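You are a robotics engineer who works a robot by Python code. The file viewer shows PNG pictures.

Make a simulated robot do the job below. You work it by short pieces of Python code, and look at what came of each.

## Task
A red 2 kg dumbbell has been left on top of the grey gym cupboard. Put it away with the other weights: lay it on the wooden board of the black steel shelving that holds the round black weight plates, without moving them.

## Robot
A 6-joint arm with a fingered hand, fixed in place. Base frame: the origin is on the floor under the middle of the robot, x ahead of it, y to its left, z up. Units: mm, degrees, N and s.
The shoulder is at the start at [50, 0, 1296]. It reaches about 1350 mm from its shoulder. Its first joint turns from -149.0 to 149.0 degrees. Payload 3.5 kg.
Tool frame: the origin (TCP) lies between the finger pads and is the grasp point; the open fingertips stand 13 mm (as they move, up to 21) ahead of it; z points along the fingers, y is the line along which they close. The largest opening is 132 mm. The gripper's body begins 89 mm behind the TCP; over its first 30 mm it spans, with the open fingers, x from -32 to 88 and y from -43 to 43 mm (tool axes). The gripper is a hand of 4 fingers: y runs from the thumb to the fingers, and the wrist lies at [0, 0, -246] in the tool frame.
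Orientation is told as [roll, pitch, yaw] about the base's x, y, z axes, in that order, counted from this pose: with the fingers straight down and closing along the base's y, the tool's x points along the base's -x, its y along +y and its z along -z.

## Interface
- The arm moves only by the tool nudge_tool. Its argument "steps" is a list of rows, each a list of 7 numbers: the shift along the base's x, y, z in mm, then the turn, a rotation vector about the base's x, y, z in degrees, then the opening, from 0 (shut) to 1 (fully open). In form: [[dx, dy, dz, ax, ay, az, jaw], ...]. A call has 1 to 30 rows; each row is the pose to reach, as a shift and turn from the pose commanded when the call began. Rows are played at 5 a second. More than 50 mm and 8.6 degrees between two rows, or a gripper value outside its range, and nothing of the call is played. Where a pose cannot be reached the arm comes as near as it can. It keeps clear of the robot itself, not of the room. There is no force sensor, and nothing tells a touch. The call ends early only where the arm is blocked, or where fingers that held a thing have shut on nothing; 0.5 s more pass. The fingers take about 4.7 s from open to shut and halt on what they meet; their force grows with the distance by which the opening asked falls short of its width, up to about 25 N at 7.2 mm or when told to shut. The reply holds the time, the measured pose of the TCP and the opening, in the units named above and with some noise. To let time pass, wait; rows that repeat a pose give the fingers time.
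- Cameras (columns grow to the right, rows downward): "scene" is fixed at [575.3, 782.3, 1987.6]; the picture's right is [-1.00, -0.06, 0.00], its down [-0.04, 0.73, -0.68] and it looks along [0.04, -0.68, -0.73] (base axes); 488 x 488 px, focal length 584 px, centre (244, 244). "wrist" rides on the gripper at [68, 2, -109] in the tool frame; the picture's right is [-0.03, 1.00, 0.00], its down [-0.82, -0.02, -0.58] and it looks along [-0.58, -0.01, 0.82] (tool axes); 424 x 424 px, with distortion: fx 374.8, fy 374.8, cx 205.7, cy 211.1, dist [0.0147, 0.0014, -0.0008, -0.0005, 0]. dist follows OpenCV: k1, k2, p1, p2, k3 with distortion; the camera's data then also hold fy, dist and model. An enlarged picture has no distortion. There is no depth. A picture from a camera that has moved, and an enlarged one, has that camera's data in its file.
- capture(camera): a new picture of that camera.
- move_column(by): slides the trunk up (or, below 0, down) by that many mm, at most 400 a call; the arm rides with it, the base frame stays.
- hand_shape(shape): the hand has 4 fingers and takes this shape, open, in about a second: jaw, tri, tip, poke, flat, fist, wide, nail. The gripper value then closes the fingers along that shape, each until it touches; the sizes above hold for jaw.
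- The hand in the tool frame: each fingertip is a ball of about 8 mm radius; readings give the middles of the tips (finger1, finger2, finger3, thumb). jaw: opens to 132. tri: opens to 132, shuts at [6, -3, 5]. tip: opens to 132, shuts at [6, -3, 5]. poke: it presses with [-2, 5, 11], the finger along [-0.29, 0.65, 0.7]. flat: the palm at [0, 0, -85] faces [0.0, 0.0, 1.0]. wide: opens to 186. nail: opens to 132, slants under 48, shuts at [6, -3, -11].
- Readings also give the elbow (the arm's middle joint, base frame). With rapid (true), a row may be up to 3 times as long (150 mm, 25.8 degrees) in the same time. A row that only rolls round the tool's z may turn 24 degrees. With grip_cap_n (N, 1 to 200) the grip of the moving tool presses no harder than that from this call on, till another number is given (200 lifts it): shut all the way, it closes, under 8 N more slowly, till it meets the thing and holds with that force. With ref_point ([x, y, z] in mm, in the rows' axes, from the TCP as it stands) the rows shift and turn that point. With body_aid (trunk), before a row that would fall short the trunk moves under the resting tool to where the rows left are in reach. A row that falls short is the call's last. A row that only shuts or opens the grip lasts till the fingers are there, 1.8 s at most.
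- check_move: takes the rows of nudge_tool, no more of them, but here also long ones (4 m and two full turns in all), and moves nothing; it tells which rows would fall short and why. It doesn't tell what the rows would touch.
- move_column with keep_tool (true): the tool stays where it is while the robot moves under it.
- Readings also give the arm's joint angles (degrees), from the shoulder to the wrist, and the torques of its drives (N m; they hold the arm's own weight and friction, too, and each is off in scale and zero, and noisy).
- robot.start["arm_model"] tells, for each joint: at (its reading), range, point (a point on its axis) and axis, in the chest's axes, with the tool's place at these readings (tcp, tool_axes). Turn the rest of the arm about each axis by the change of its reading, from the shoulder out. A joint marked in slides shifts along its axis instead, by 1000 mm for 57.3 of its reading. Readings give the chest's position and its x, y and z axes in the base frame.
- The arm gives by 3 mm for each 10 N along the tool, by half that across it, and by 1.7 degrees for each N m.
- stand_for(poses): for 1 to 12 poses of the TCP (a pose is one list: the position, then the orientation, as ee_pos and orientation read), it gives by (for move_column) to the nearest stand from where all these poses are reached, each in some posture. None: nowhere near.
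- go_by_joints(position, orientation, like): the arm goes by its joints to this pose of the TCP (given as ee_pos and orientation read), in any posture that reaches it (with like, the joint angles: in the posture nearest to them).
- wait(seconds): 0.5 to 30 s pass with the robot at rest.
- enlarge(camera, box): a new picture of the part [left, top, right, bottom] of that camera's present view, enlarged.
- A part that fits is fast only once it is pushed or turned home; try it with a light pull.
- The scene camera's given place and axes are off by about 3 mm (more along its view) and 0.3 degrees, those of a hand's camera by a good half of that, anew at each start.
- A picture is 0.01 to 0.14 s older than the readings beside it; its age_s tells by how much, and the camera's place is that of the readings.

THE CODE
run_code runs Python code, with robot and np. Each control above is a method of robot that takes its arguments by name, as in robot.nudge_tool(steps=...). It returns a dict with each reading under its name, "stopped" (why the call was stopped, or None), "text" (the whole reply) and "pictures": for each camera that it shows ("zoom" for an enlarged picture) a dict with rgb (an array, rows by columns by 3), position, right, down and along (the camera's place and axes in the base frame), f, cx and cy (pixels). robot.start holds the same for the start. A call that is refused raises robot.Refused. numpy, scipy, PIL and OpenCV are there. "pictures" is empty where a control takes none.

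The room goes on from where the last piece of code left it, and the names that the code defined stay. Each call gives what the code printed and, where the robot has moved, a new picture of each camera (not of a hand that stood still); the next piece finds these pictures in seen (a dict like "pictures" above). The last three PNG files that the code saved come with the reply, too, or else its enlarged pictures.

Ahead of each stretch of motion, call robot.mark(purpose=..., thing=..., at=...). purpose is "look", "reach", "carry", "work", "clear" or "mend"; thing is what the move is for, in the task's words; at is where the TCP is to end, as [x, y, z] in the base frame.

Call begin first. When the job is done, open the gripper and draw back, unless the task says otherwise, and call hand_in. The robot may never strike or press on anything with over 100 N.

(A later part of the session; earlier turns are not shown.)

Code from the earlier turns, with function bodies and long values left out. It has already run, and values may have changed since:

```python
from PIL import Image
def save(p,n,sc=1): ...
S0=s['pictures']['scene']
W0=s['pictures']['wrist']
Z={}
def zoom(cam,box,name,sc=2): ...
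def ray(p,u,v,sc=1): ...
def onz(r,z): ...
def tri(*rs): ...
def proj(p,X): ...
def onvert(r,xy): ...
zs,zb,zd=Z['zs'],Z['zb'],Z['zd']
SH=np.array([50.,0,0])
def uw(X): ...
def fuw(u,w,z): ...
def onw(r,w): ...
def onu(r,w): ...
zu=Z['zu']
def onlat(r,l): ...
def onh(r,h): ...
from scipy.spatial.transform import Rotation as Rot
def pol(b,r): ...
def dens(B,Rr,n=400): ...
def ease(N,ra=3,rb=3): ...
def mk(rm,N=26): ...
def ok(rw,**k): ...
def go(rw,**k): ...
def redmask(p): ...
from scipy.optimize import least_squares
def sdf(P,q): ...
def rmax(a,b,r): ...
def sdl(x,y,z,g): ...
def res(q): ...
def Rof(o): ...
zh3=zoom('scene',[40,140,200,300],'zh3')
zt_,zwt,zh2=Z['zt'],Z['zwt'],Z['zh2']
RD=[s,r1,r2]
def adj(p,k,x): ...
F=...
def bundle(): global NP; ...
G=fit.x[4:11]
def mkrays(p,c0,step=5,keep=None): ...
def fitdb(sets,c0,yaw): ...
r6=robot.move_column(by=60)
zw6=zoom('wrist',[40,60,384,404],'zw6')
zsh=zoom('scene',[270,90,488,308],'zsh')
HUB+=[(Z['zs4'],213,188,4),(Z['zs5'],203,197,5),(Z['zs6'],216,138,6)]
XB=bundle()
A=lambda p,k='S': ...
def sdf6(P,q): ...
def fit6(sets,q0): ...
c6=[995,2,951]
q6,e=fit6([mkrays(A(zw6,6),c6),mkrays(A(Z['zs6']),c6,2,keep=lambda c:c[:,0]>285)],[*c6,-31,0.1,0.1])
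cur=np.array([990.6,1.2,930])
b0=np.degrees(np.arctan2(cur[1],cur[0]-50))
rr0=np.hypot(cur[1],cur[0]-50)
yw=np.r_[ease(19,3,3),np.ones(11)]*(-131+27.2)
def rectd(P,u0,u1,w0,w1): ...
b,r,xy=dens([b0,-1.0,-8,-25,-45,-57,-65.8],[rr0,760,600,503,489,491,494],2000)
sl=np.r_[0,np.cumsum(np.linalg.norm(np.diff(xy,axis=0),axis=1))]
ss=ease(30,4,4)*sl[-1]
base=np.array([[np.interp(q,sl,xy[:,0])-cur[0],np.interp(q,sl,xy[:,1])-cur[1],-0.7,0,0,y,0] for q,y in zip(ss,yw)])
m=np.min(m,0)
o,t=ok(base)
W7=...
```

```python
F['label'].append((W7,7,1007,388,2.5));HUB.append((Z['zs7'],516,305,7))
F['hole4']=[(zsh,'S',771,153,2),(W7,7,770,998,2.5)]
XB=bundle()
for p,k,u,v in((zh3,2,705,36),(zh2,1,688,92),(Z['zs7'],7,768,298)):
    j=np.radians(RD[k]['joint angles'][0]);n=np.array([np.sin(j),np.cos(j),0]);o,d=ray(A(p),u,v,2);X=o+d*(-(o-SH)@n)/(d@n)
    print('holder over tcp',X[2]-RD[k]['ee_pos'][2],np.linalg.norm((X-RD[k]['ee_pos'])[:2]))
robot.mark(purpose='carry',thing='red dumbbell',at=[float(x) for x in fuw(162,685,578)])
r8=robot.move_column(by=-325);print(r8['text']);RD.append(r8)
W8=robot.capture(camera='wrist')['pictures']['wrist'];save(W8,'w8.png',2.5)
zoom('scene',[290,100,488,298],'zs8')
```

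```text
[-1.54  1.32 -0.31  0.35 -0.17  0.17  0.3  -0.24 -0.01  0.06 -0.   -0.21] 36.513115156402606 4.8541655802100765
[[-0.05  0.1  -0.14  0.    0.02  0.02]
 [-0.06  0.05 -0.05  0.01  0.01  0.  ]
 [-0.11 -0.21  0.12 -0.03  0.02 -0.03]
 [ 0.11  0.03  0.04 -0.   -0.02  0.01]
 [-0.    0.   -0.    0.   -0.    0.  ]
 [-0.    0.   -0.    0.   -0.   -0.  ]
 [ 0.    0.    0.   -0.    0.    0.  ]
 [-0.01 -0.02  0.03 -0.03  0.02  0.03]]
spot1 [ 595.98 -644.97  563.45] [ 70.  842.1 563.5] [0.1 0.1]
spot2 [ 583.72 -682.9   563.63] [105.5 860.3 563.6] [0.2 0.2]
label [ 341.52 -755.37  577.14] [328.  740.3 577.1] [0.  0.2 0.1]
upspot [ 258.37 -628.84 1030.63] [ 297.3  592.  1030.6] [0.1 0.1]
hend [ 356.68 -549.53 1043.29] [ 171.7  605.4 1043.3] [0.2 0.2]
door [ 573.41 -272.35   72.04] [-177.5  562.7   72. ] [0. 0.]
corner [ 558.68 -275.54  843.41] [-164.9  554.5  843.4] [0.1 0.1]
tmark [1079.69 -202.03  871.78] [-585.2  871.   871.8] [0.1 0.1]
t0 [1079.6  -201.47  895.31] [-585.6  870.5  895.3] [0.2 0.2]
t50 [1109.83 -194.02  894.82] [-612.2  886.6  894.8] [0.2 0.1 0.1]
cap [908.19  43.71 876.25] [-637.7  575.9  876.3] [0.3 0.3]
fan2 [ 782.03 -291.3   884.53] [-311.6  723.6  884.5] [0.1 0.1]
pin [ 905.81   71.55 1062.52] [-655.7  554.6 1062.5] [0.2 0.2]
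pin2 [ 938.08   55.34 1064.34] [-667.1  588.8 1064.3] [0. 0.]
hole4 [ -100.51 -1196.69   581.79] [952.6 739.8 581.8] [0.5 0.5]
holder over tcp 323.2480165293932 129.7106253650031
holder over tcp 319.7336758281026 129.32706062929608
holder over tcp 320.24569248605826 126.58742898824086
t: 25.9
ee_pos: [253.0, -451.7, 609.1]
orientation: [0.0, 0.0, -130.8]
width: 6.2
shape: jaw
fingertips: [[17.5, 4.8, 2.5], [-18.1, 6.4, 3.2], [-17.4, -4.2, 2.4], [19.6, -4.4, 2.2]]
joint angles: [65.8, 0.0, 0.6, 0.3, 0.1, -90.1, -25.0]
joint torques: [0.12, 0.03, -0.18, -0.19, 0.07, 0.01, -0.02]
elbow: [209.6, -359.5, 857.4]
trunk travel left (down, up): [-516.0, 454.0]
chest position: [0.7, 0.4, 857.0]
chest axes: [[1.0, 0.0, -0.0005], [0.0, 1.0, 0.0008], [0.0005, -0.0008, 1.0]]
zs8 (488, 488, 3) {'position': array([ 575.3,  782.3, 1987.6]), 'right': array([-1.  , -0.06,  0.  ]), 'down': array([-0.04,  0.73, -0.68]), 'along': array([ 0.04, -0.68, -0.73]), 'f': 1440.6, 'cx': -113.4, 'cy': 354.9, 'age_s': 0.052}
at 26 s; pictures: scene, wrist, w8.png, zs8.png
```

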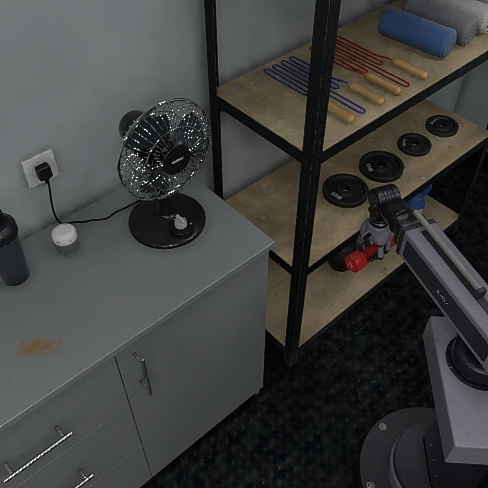

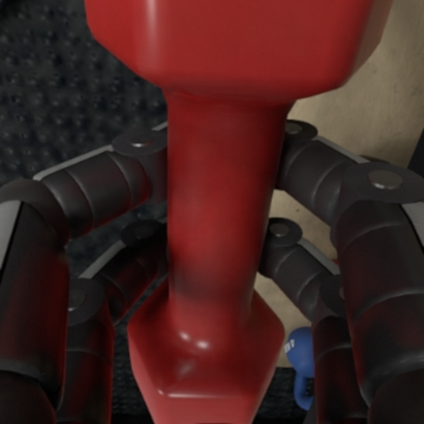

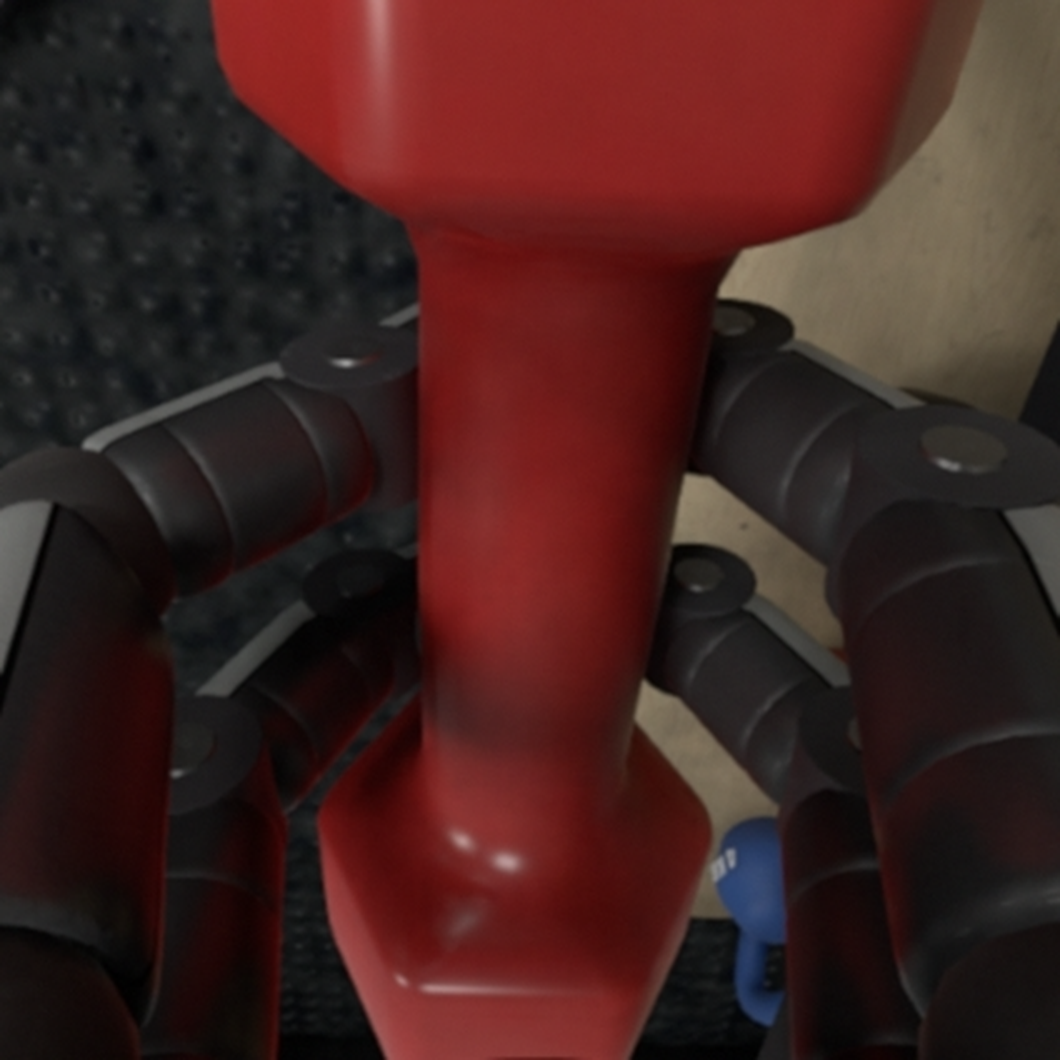

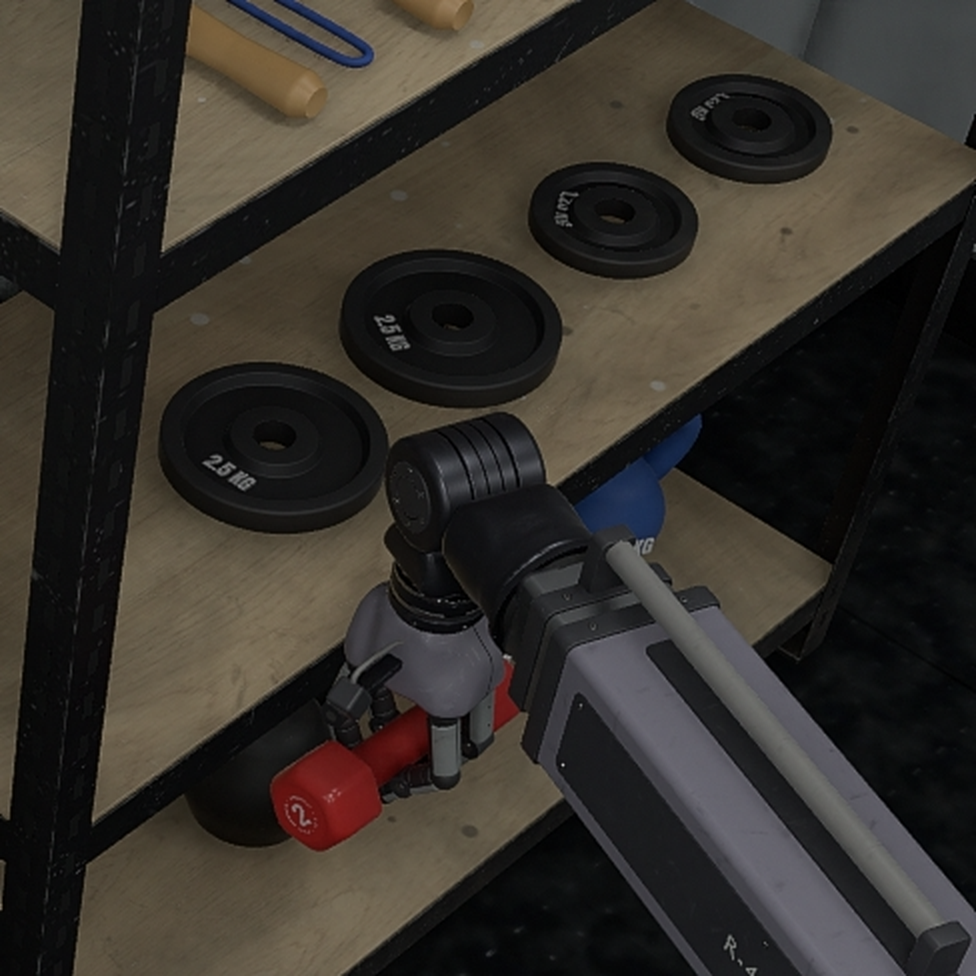

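```python
def bestdz(base,rng=np.arange(-4,4.1,0.5)):
    good=[]
    for dz in rng:
        rw=np.array(base,float);rw[:,2]+=dz
        if ok(rw)[0]:good.append(dz)
    print('good dz',good)
    if not good: return None
    rw=np.array(base,float);rw[:,2]+=np.median(good);return rw
d=fuw(163,685,0)-fuw(175.5,462.5,0)
rw=bestdz([[*(d*q),0,0,0,0] for q in ease(11,3,3)])
if rw is not None:
    robot.mark(purpose='carry',thing='red dumbbell',at=[float(x) for x in fuw(163,685,578)])
    r9=go(rw);RD.append(r9);print(uw(r9['ee_pos']))
    W9=robot.capture(camera='wrist')['pictures']['wrist'];save(W9,'w9.png',2.5)
    zoom('scene',[250,130,400,280],'zs9')
```

```text
good dz [np.float64(-1.5), np.float64(-1.0), np.float64(-0.5), np.float64(0.0), np.float64(0.5), np.float64(1.0), np.float64(1.5), np.float64(2.0)]
t: 28.8
ee_pos: [420.6, -599.9, 609.5]
orientation: [0.0, 0.0, -130.8]
width: 6.2
shape: jaw
fingertips: [[17.5, 4.8, 2.5], [-18.1, 6.4, 3.2], [-17.4, -4.2, 2.4], [19.6, -4.4, 2.2]]
joint angles: [58.3, 0.0, 6.6, 6.3, 0.1, -90.1, -17.4]
joint torques: [0.55, 0.05, -0.4, -0.36, 0.09, 0.09, -0.04]
elbow: [367.1, -515.3, 853.7]
joints allow a turn about the tool's z of: [190.0, -150.0]
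trunk travel left (down, up): [-516.0, 454.0]
chest position: [1.0, 0.2, 856.7]
chest axes: [[1.0, 0.0, -0.0008], [0.0, 1.0, 0.0011], [0.0008, -0.0011, 1.0]]
[162.1 686.2 609.5]
zs9 (488, 488, 3) {'position': array([ 575.3,  782.3, 1987.6]), 'right': array([-1.  , -0.06,  0.  ]), 'down': array([-0.04,  0.73, -0.68]), 'along': array([ 0.04, -0.68, -0.73]), 'f': 1901.6, 'cx': -19.5, 'cy': 370.9, 'age_s': 0.076}
at 29 s; pictures: scene, wrist, w9.png, zs9.png
```

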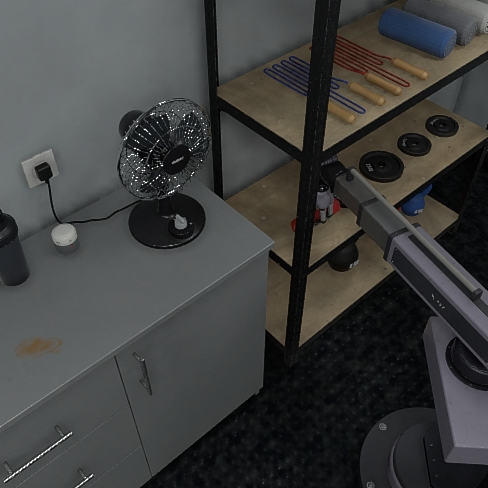

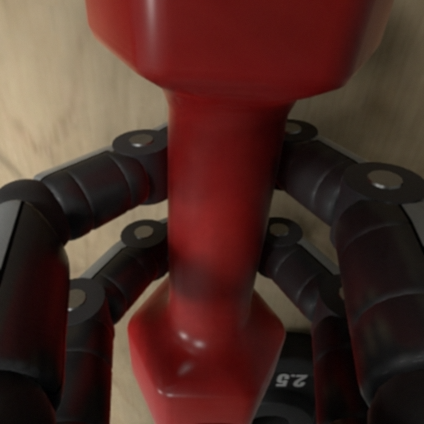

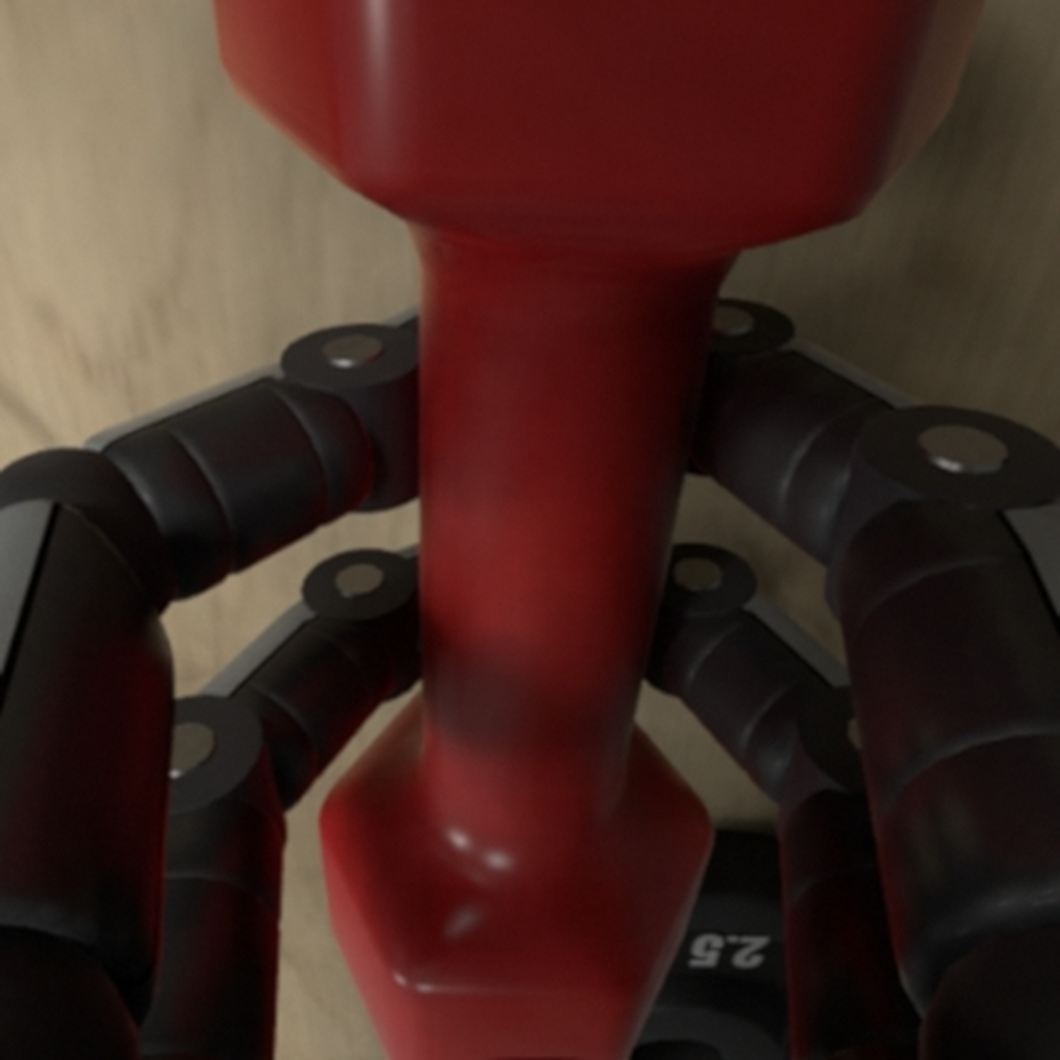

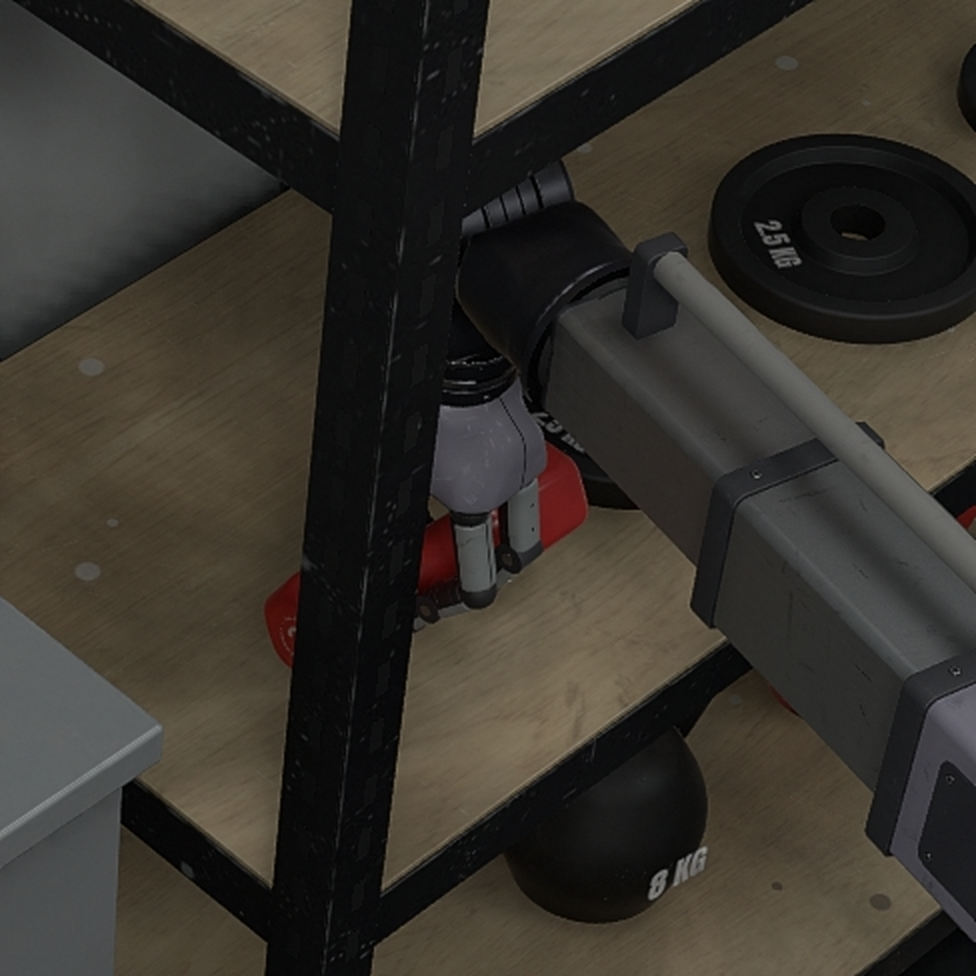

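```python
F['l25']=[(zs,'S',634,393,2),(W0,0,192,281,2.5),(W7,7,1026,389,2.5),(W9,9,729,950,2.5)]
HUB.append((Z['zs8'],408,498,8))
XB=bundle()
print('plate foot',[uw(onz(ray(A(W9,9),745,831,2.5),z)) for z in(558,563,568)])
```

```text
[-0.57  1.59 -0.86  0.32 -0.14  0.14  0.51 -0.37 -0.13  0.01 -0.01 -0.18] 36.40772134619094 6.133869502385725
[[-0.01  0.13 -0.09  0.03  0.02  0.03]
 [-0.06  0.04 -0.04  0.01  0.01 -0.  ]
 [-0.13 -0.24  0.15 -0.04  0.02 -0.03]
 [ 0.08 -0.01  0.06 -0.01 -0.02  0.01]
 [-0.   -0.    0.   -0.   -0.    0.  ]
 [-0.   -0.   -0.    0.   -0.    0.  ]
 [ 0.    0.    0.    0.   -0.   -0.  ]
 [-0.   -0.05  0.06 -0.04  0.01  0.03]
 [ 0.   -0.    0.   -0.    0.    0.  ]
 [ 0.07  0.04 -0.12  0.01 -0.01  0.01]]
spot1 [ 595.28 -644.44  564.55] [ 70.1 841.3 564.6] [0. 0.]
spot2 [ 582.99 -682.31  564.75] [105.6 859.3 564.8] [0.1 0.1]
label [ 341.17 -754.46  578.7 ] [327.6 739.4 578.7] [0.1 0.5 0.5]
upspot [ 258.01 -628.74 1031.03] [ 297.5  591.7 1031. ] [0.1 0.1]
hend [ 356.38 -549.58 1043.6 ] [ 172.   605.3 1043.6] [0.2 0.2]
door [ 572.77 -271.77   74.48] [-177.5  561.8   74.5] [0. 0.]
corner [ 558.43 -275.05  844.3 ] [-165.   554.   844.3] [0.1 0.1]
tmark [1078.96 -201.58  872.57] [-585.   870.1  872.6] [0. 0.]
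t0 [1078.95 -201.12  895.95] [-585.4  869.8  895.9] [0.2 0.2]
t50 [1109.17 -193.68  895.43] [-612.   885.9  895.4] [0.2 0.1 0.1]
cap [907.94  43.75 876.71] [-637.6  575.7  876.7] [0.4 0.4]
fan2 [ 781.67 -291.19  884.94] [-311.5  723.3  884.9] [0.1 0.1]
pin [ 905.67   71.53 1062.64] [-655.6  554.5 1062.6] [0.2 0.2]
pin2 [ 937.93   55.31 1064.46] [-667.   588.8 1064.5] [0. 0.]
hole4 [ -102.91 -1201.21   579.59] [957.5 741.3 579.6] [0.4 0.4]
l25 [ 349.56 -763.15  577.82] [327.8 751.5 577.8] [0.4 0.5 0.4 0.2]
plate foot [array([303.7, 755.1, 558. ]), array([297.1, 752.8, 563. ]), array([290.6, 750.6, 568. ])]
at 29 s; pictures: none, as the robot has not moved
```

```python
robot.mark(purpose='carry',thing='red dumbbell',at=[420.6,-599.9,579])
r10=robot.move_column(by=-30);print(r10['text']);RD.append(r10)
zw10=zoom('wrist',[40,60,384,404],'zw10')
zoom('scene',[270,165,370,265],'zs10')
c=np.array(r10['ee_pos'])+[0,0,18]
print(fit6([mkrays(adj(zw10,10,XB),c)],[*c,-135,3,1]))
```

```text
t: 30.1
ee_pos: [420.2, -598.6, 578.6]
orientation: [0.0, 0.0, -130.8]
width: 6.2
shape: jaw
fingertips: [[17.5, 4.8, 2.5], [-18.1, 6.4, 3.2], [-17.4, -4.2, 2.4], [19.6, -4.4, 2.2]]
joint angles: [58.4, 0.0, 6.6, 6.3, 0.1, -90.1, -17.5]
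joint torques: [0.19, 0.04, -0.08, 0.02, 0.06, 0.0, -0.01]
elbow: [366.8, -514.1, 825.9]
trunk travel left (down, up): [-486.0, 484.0]
chest position: [-0.6, -0.6, 826.8]
chest axes: [[1.0, 0.0, -0.0008], [0.0, 1.0, 0.0011], [0.0008, -0.0011, 1.0]]
zw10 (424, 424, 3) {'position': array([ 465.6, -548.5,  688.8]), 'right': array([ 0.74, -0.67, -0.  ]), 'down': array([-0.55, -0.61,  0.58]), 'along': array([-0.39, -0.42, -0.82]), 'f': 463.3, 'cx': 204.0, 'cy': 186.0, 'age_s': 0.042}
zs10 (488, 488, 3) {'position': array([ 575.3,  782.3, 1987.6]), 'right': array([-1.  , -0.06,  0.  ]), 'down': array([-0.04,  0.73, -0.68]), 'along': array([ 0.04, -0.68, -0.73]), 'f': 2852.4, 'cx': -126.9, 'cy': 385.5, 'age_s': 0.056}
(array([ 413.68, -606.9 ,  588.28, -135.81,   -2.18,   10.85]), np.float64(0.8505270488057186))
at 30 s; pictures: scene, wrist, zw10.png, zs10.png
```

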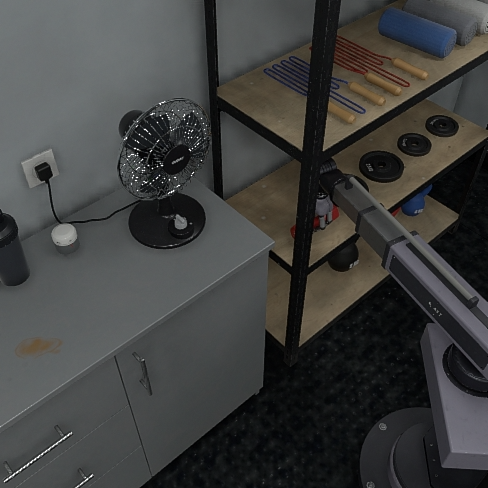

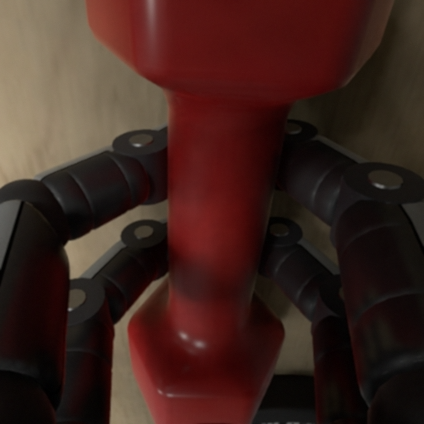

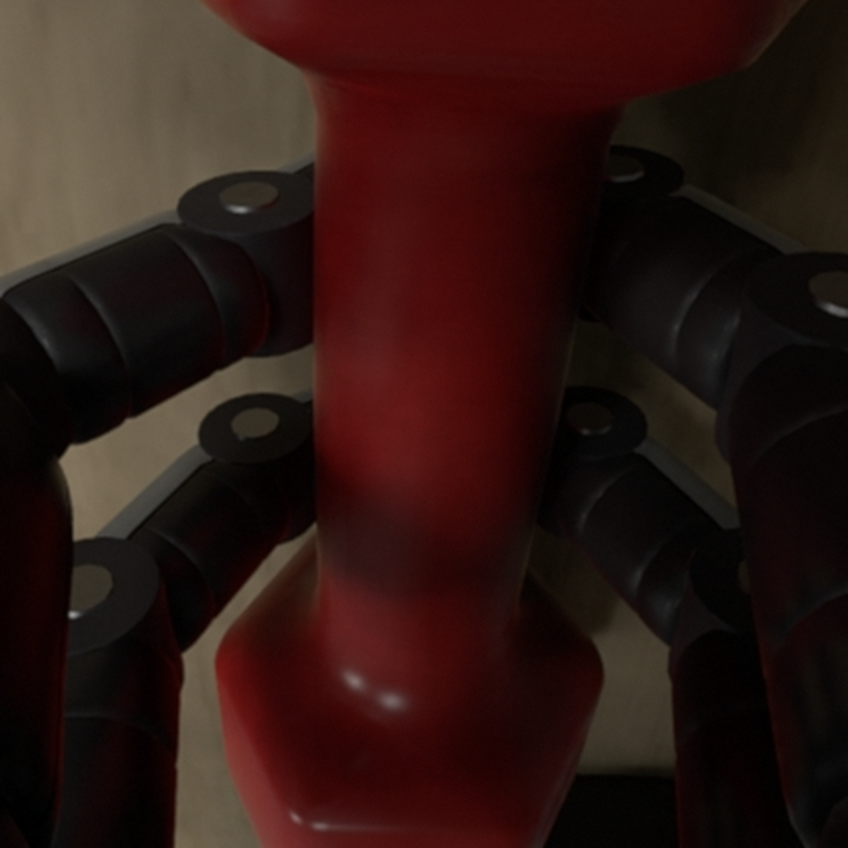

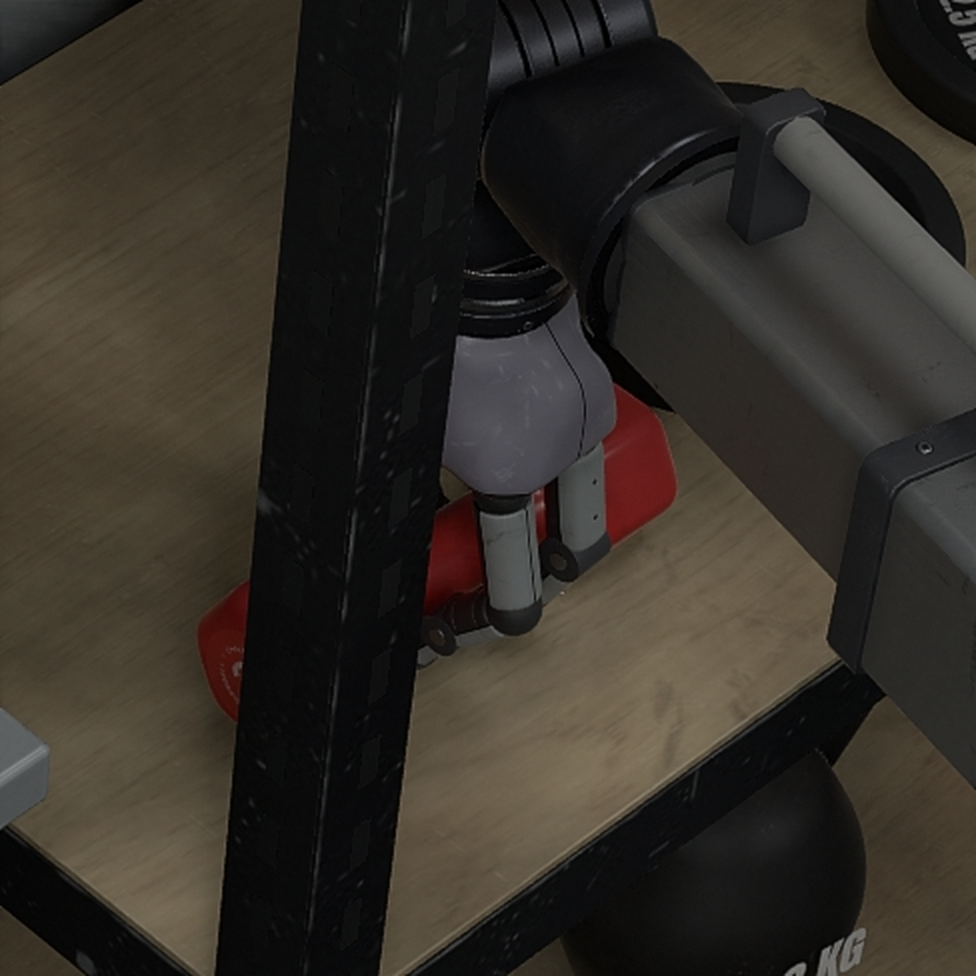

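```python
robot.mark(purpose='clear',thing='red dumbbell',at=[420.6,-599.9,579])
r11=go([[0,0,0,0,0,0,j] for j in (0.1,0.14,0.18,0.22,0.48)]);RD.append(r11)
zw11=zoom('wrist',[40,60,384,404],'zw11')
zoom('scene',[270,165,370,265],'zs11')
```

```text
t: 34.3
ee_pos: [417.3, -595.2, 578.6]
orientation: [-2.7, -3.8, -131.2]
width: 31.9
shape: jaw
fingertips: [[17.2, 16.6, 2.5], [-18.3, 14.8, 2.8], [-18.9, -13.9, 4.4], [17.5, -25.4, 3.5]]
joint angles: [56.8, 0.0, 6.6, 6.3, -4.4, -91.7, -15.6]
joint torques: [-0.54, 0.05, -1.24, -0.76, 0.72, 1.28, 0.06]
elbow: [382.5, -506.6, 818.5]
joints allow a turn about the tool's z of: [180.0, -150.0]
trunk travel left (down, up): [-488.0, 482.0]
chest position: [-0.2, 1.2, 821.9]
chest axes: [[1.0, -0.0001, 0.0012], [0.0001, 1.0, -0.0018], [-0.0012, 0.0018, 1.0]]
stopped in row 5: the arm was blocked; the commanded pose is now the measured one
zw11 (424, 424, 3) {'position': array([ 470.9, -542.6,  684.3]), 'right': array([ 0.73, -0.68, -0.05]), 'down': array([-0.51, -0.59,  0.63]), 'along': array([-0.45, -0.44, -0.77]), 'f': 463.3, 'cx': 204.0, 'cy': 186.0, 'age_s': 0.025}
zs11 (488, 488, 3) {'position': array([ 575.3,  782.3, 1987.6]), 'right': array([-1.  , -0.06,  0.  ]), 'down': array([-0.04,  0.73, -0.68]), 'along': array([ 0.04, -0.68, -0.73]), 'f': 2852.4, 'cx': -126.9, 'cy': 385.5, 'age_s': 0.072}
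at 34 s; pictures: scene, wrist, zw11.png, zs11.png
```

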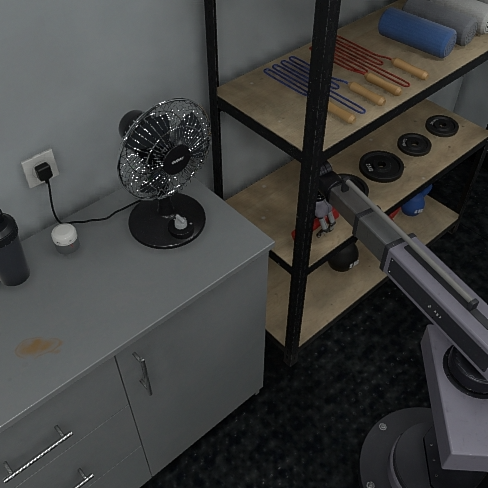

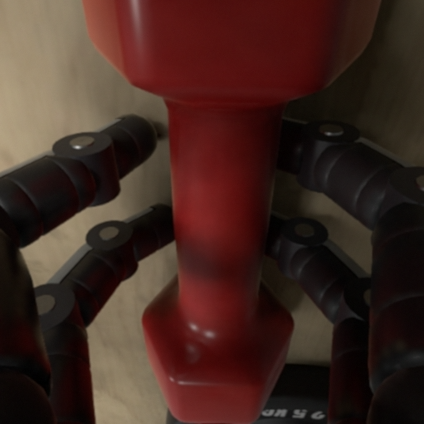

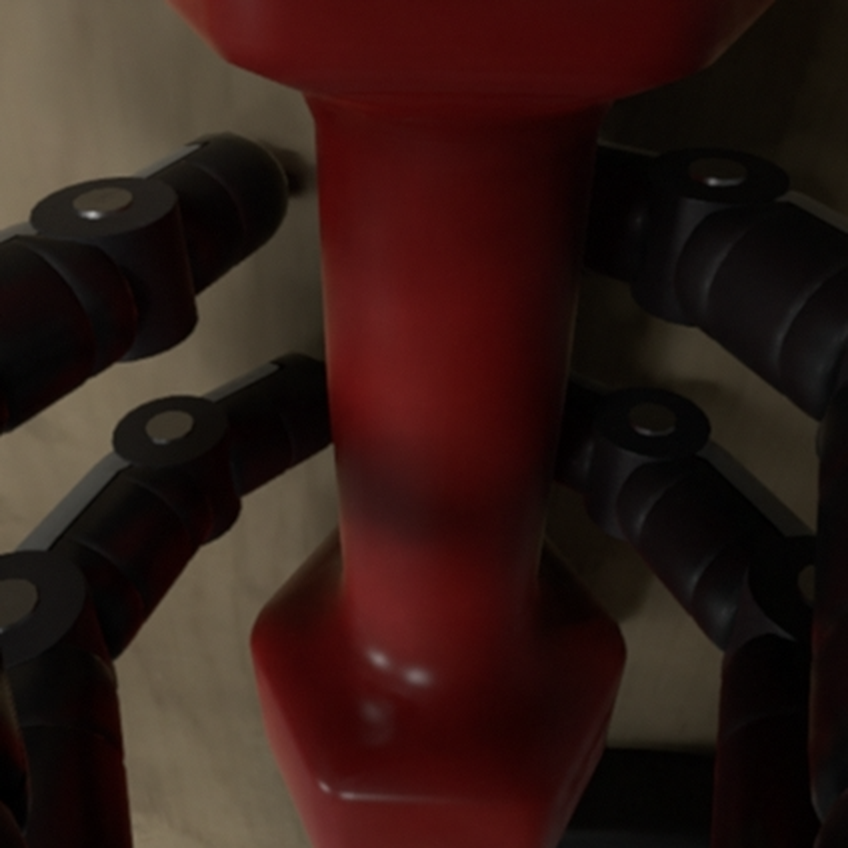

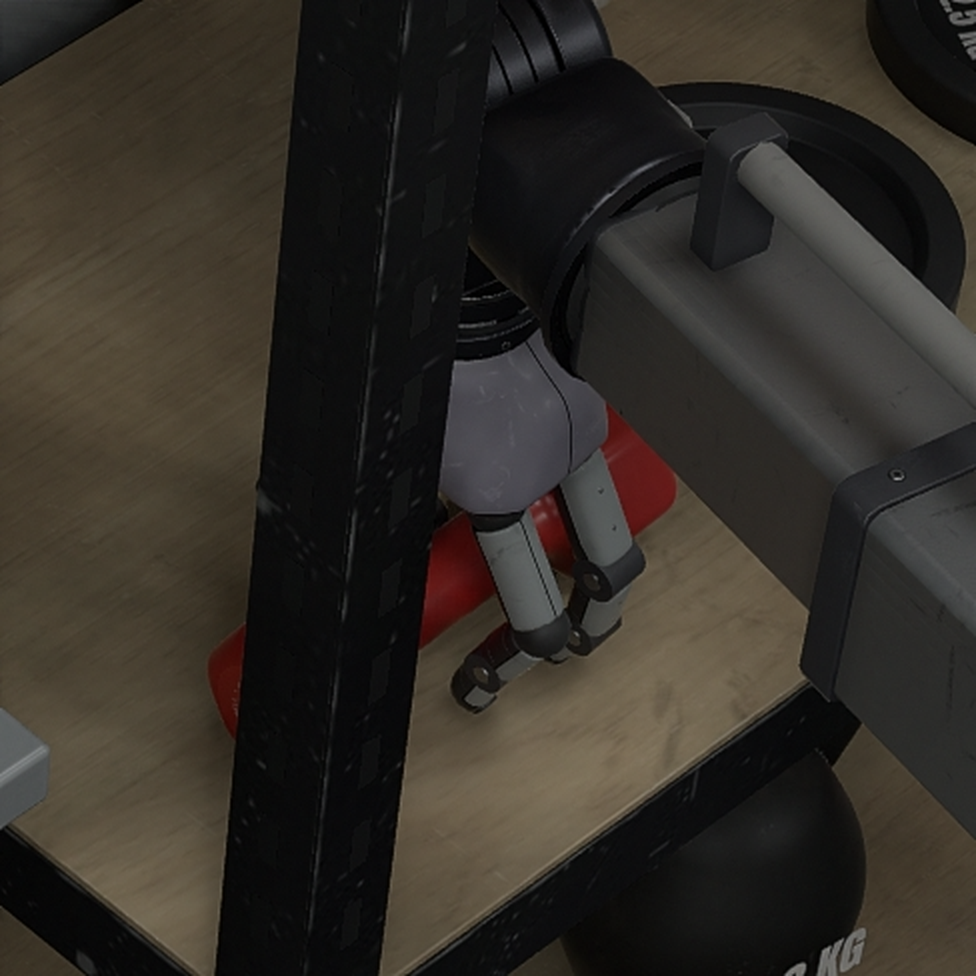

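```python
robot.mark(purpose='mend',thing='red dumbbell',at=[417,-595,585])
r12=robot.move_column(by=9);print(r12['text']);RD.append(r12)
zoom('scene',[270,165,370,265],'zs12')
print(robot.check_move(steps=[[0,0,0,0,0,0,0.48]])['text'])
```

```text
t: 35.1
ee_pos: [418.5, -596.6, 584.6]
orientation: [-1.0, -3.5, -131.0]
width: 38.6
shape: jaw
fingertips: [[17.4, 31.3, 6.1], [-17.8, 27.7, 4.9], [-18.1, -26.5, 4.9], [17.3, -27.6, 5.9]]
joint angles: [57.0, 0.0, 6.5, 6.2, -3.7, -90.0, -15.9]
joint torques: [-0.35, 0.05, -0.11, -0.15, -0.12, 0.07, 0.01]
elbow: [375.5, -503.0, 829.6]
trunk travel left (down, up): [-497.0, 473.0]
chest position: [-0.1, -0.4, 831.5]
chest axes: [[1.0, 0.0, 0.0], [0.0, 1.0, 0.0], [0.0, 0.0, 1.0]]
zs12 (488, 488, 3) {'position': array([ 575.3,  782.3, 1987.6]), 'right': array([-1.  , -0.06,  0.  ]), 'down': array([-0.04,  0.73, -0.68]), 'along': array([ 0.04, -0.68, -0.73]), 'f': 2852.4, 'cx': -126.9, 'cy': 385.5, 'age_s': 0.072}
every row is in reach
fingertips at the last pose, as now bent (base frame): [[452.0, -603.0, 578.0], [426.0, -628.0, 581.0], [386.0, -593.0, 582.0], [408.0, -565.0, 579.0]]
at 35 s; pictures: scene, wrist, zs12.png
```

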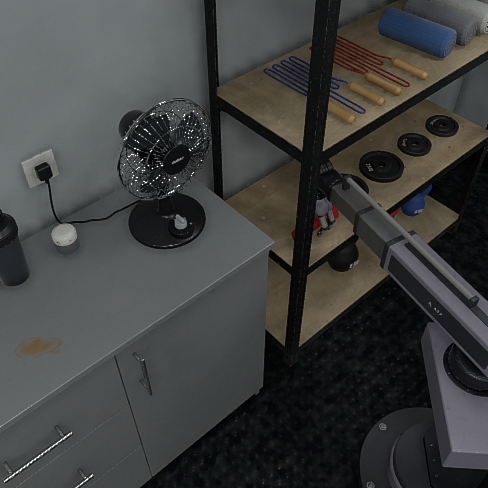

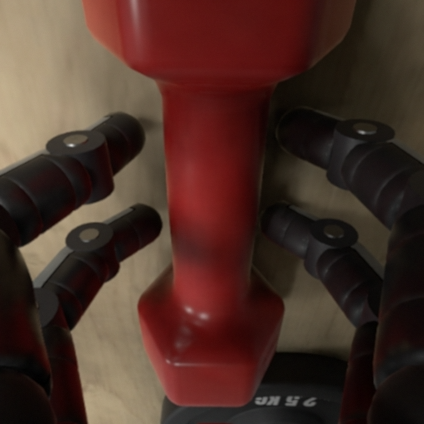

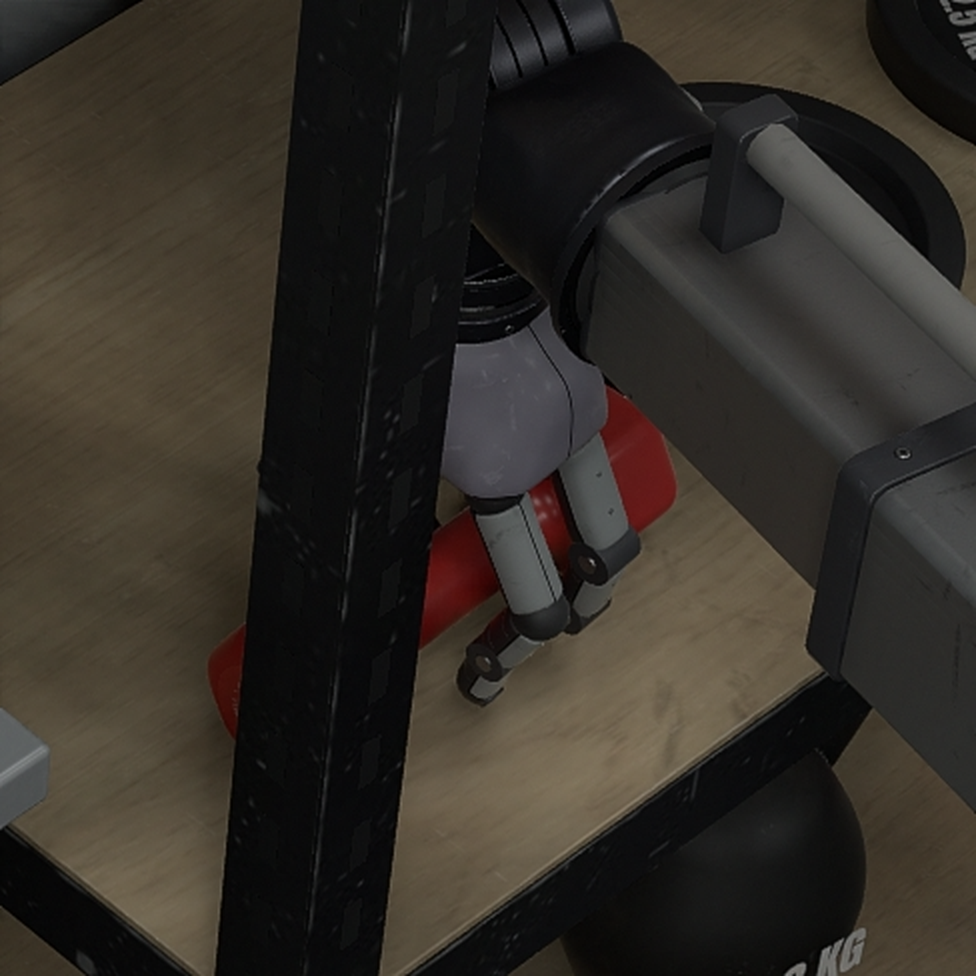

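```python
robot.mark(purpose='clear',thing='red dumbbell',at=[float(x) for x in fuw(175,463,637)])
r13=go([[0,0,0,0,0,0,0.48]])
if r13['stopped'] is None and r13['width']>50:
    r14=robot.move_column(by=52);print(r14['text'])
    zoom('scene',[260,140,390,270],'zs14')
```

```text
t: 36.0
ee_pos: [418.5, -596.7, 584.8]
orientation: [-0.9, -3.6, -131.1]
width: 62.2
shape: jaw
fingertips: [[18.2, 39.3, 5.6], [-17.7, 39.4, 5.1], [-18.3, -39.5, 5.6], [17.2, -38.9, 5.6]]
joint angles: [57.0, 0.0, 6.5, 6.2, -3.7, -89.9, -15.9]
joint torques: [0.33, 0.06, 0.14, 0.04, -0.03, -0.03, -0.03]
elbow: [375.5, -503.0, 829.6]
joints allow a turn about the tool's z of: [180.0, -150.0]
trunk travel left (down, up): [-497.0, 473.0]
chest position: [-0.1, -0.4, 831.7]
chest axes: [[1.0, 0.0, 0.0], [0.0, 1.0, 0.0], [0.0, 0.0, 1.0]]
t: 37.0
ee_pos: [417.8, -597.1, 637.2]
orientation: [-0.9, -3.6, -131.1]
width: 62.3
shape: jaw
fingertips: [[18.2, 39.3, 5.6], [-17.7, 39.4, 5.1], [-18.3, -39.5, 5.6], [17.2, -38.9, 5.6]]
joint angles: [57.0, 0.0, 6.5, 6.2, -3.7, -89.9, -15.9]
joint torques: [0.47, 0.05, -0.16, -0.32, 0.02, -0.01, -0.04]
elbow: [377.1, -503.7, 884.8]
trunk travel left (down, up): [-549.0, 421.0]
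chest position: [0.4, 0.2, 883.8]
chest axes: [[1.0, 0.0, 0.0], [0.0, 1.0, 0.0], [0.0, 0.0, 1.0]]
zs14 (488, 488, 3) {'position': array([ 575.3,  782.3, 1987.6]), 'right': array([-1.  , -0.06,  0.  ]), 'down': array([-0.04,  0.73, -0.68]), 'along': array([ 0.04, -0.68, -0.73]), 'f': 2194.1, 'cx': -60.1, 'cy': 390.4, 'age_s': 0.097}
at 37 s; pictures: scene, wrist, zs14.png
```

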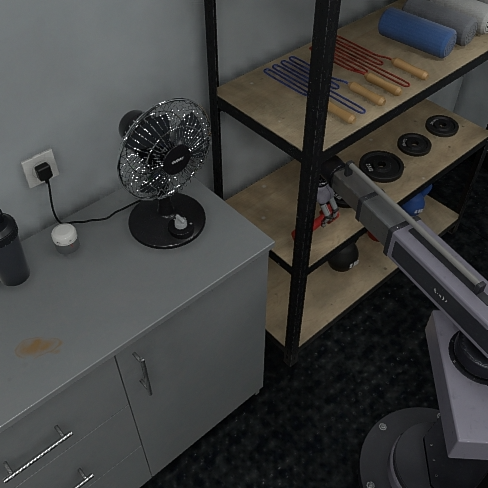

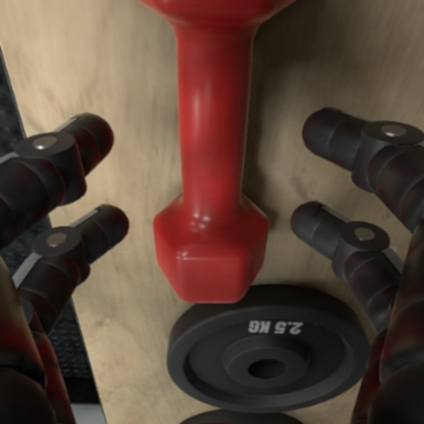

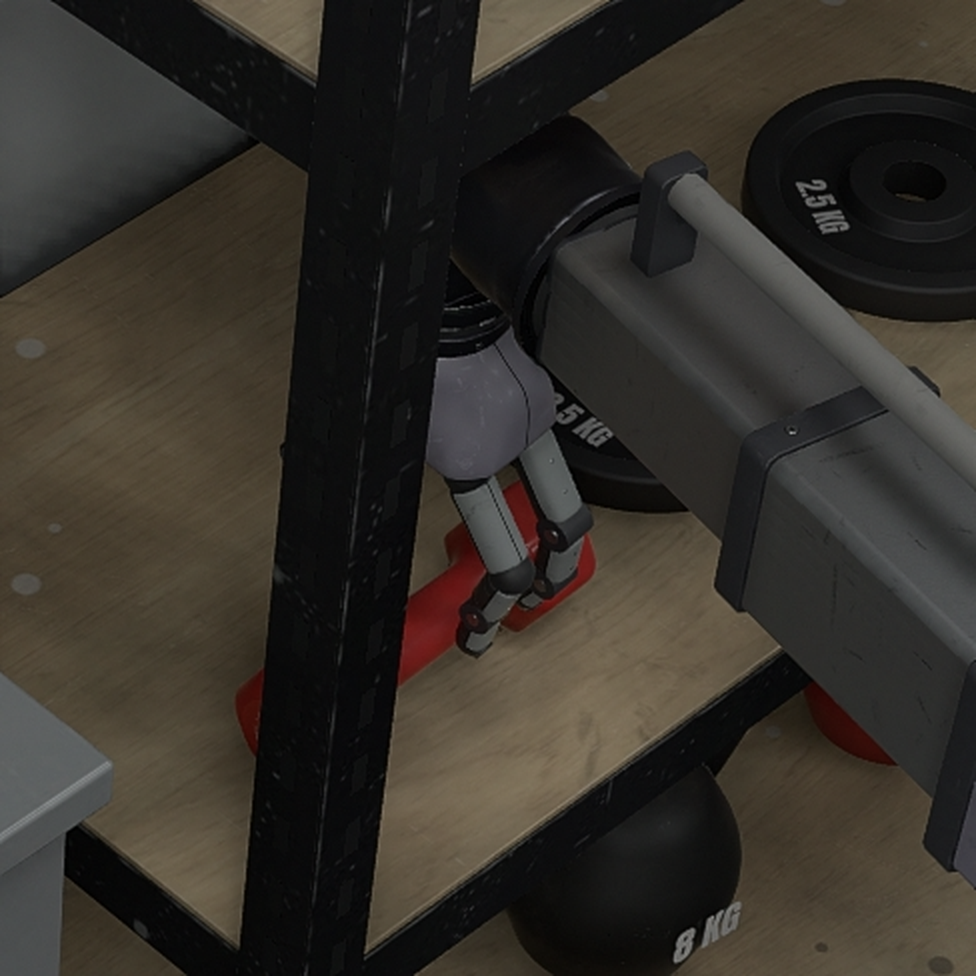

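```python
d=fuw(195,460,0)-fuw(162,682.5,0)
rv=Rot.from_matrix(Rof([0,0,-131.1])@Rof(r14['orientation']).T).as_rotvec(degrees=True)
rw=bestdz([[*(d*q+[0,0,-0.5*(1-(1-q)**2)]),*(rv*q),0.48] for q in ease(9,2,2)])
if rw is not None:
    robot.mark(purpose='clear',thing='red dumbbell',at=[float(x) for x in fuw(195,460,637)])
    r15=go(rw);print(uw(r15['ee_pos']))
    ze=zoom('scene',[230,130,390,290],'ze')
    Se=robot.capture(camera='scene')['pictures']['scene']
    Image.fromarray(np.hstack([np.asarray(S0['rgb']),np.asarray(Se['rgb'])]).astype('uint8')).resize((1562,781),Image.LANCZOS).save('cmp.png')
    Image.fromarray((0.5*np.asarray(ze['rgb'],float)+0.5*np.asarray(zs['rgb'],float)).astype('uint8')).resize((976,976),Image.LANCZOS).save('blend.png')
```

```text
good dz [np.float64(-1.5), np.float64(-1.0), np.float64(-0.5), np.float64(0.0), np.float64(0.5), np.float64(1.0), np.float64(1.5), np.float64(2.0)]
t: 38.7
ee_pos: [299.1, -508.2, 637.2]
orientation: [-0.4, -1.3, -131.2]
width: 62.7
shape: jaw
fingertips: [[18.2, 39.3, 5.6], [-17.7, 39.4, 5.1], [-18.3, -39.5, 5.6], [17.2, -38.9, 5.6]]
joint angles: [63.2, 0.0, 2.6, 2.3, -1.4, -89.9, -22.2]
joint torques: [-0.21, 0.06, 0.25, 0.25, -0.08, -0.11, 0.02]
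elbow: [262.1, -414.6, 884.8]
out of reach, approached as far as the arm can: row 6 (row 6: the arm can't take that pose from this posture; short by 11.0 mm and 0.0 degrees)
joints allow a turn about the tool's z of: [190.0, -150.0]
trunk travel left (down, up): [-549.0, 421.0]
chest position: [-0.6, -0.2, 884.2]
chest axes: [[1.0, 0.0, -0.0001], [0.0, 1.0, 0.0], [0.0001, 0.0, 1.0]]
[183.2 535.5 637.2]
ze (488, 488, 3) {'position': array([ 575.3,  782.3, 1987.6]), 'right': array([-1.  , -0.06,  0.  ]), 'down': array([-0.04,  0.73, -0.68]), 'along': array([ 0.04, -0.68, -0.73]), 'f': 1782.7, 'cx': 42.7, 'cy': 347.7, 'age_s': 0.088}
at 39 s; pictures: scene, wrist, ze.png, cmp.png, blend.png
```

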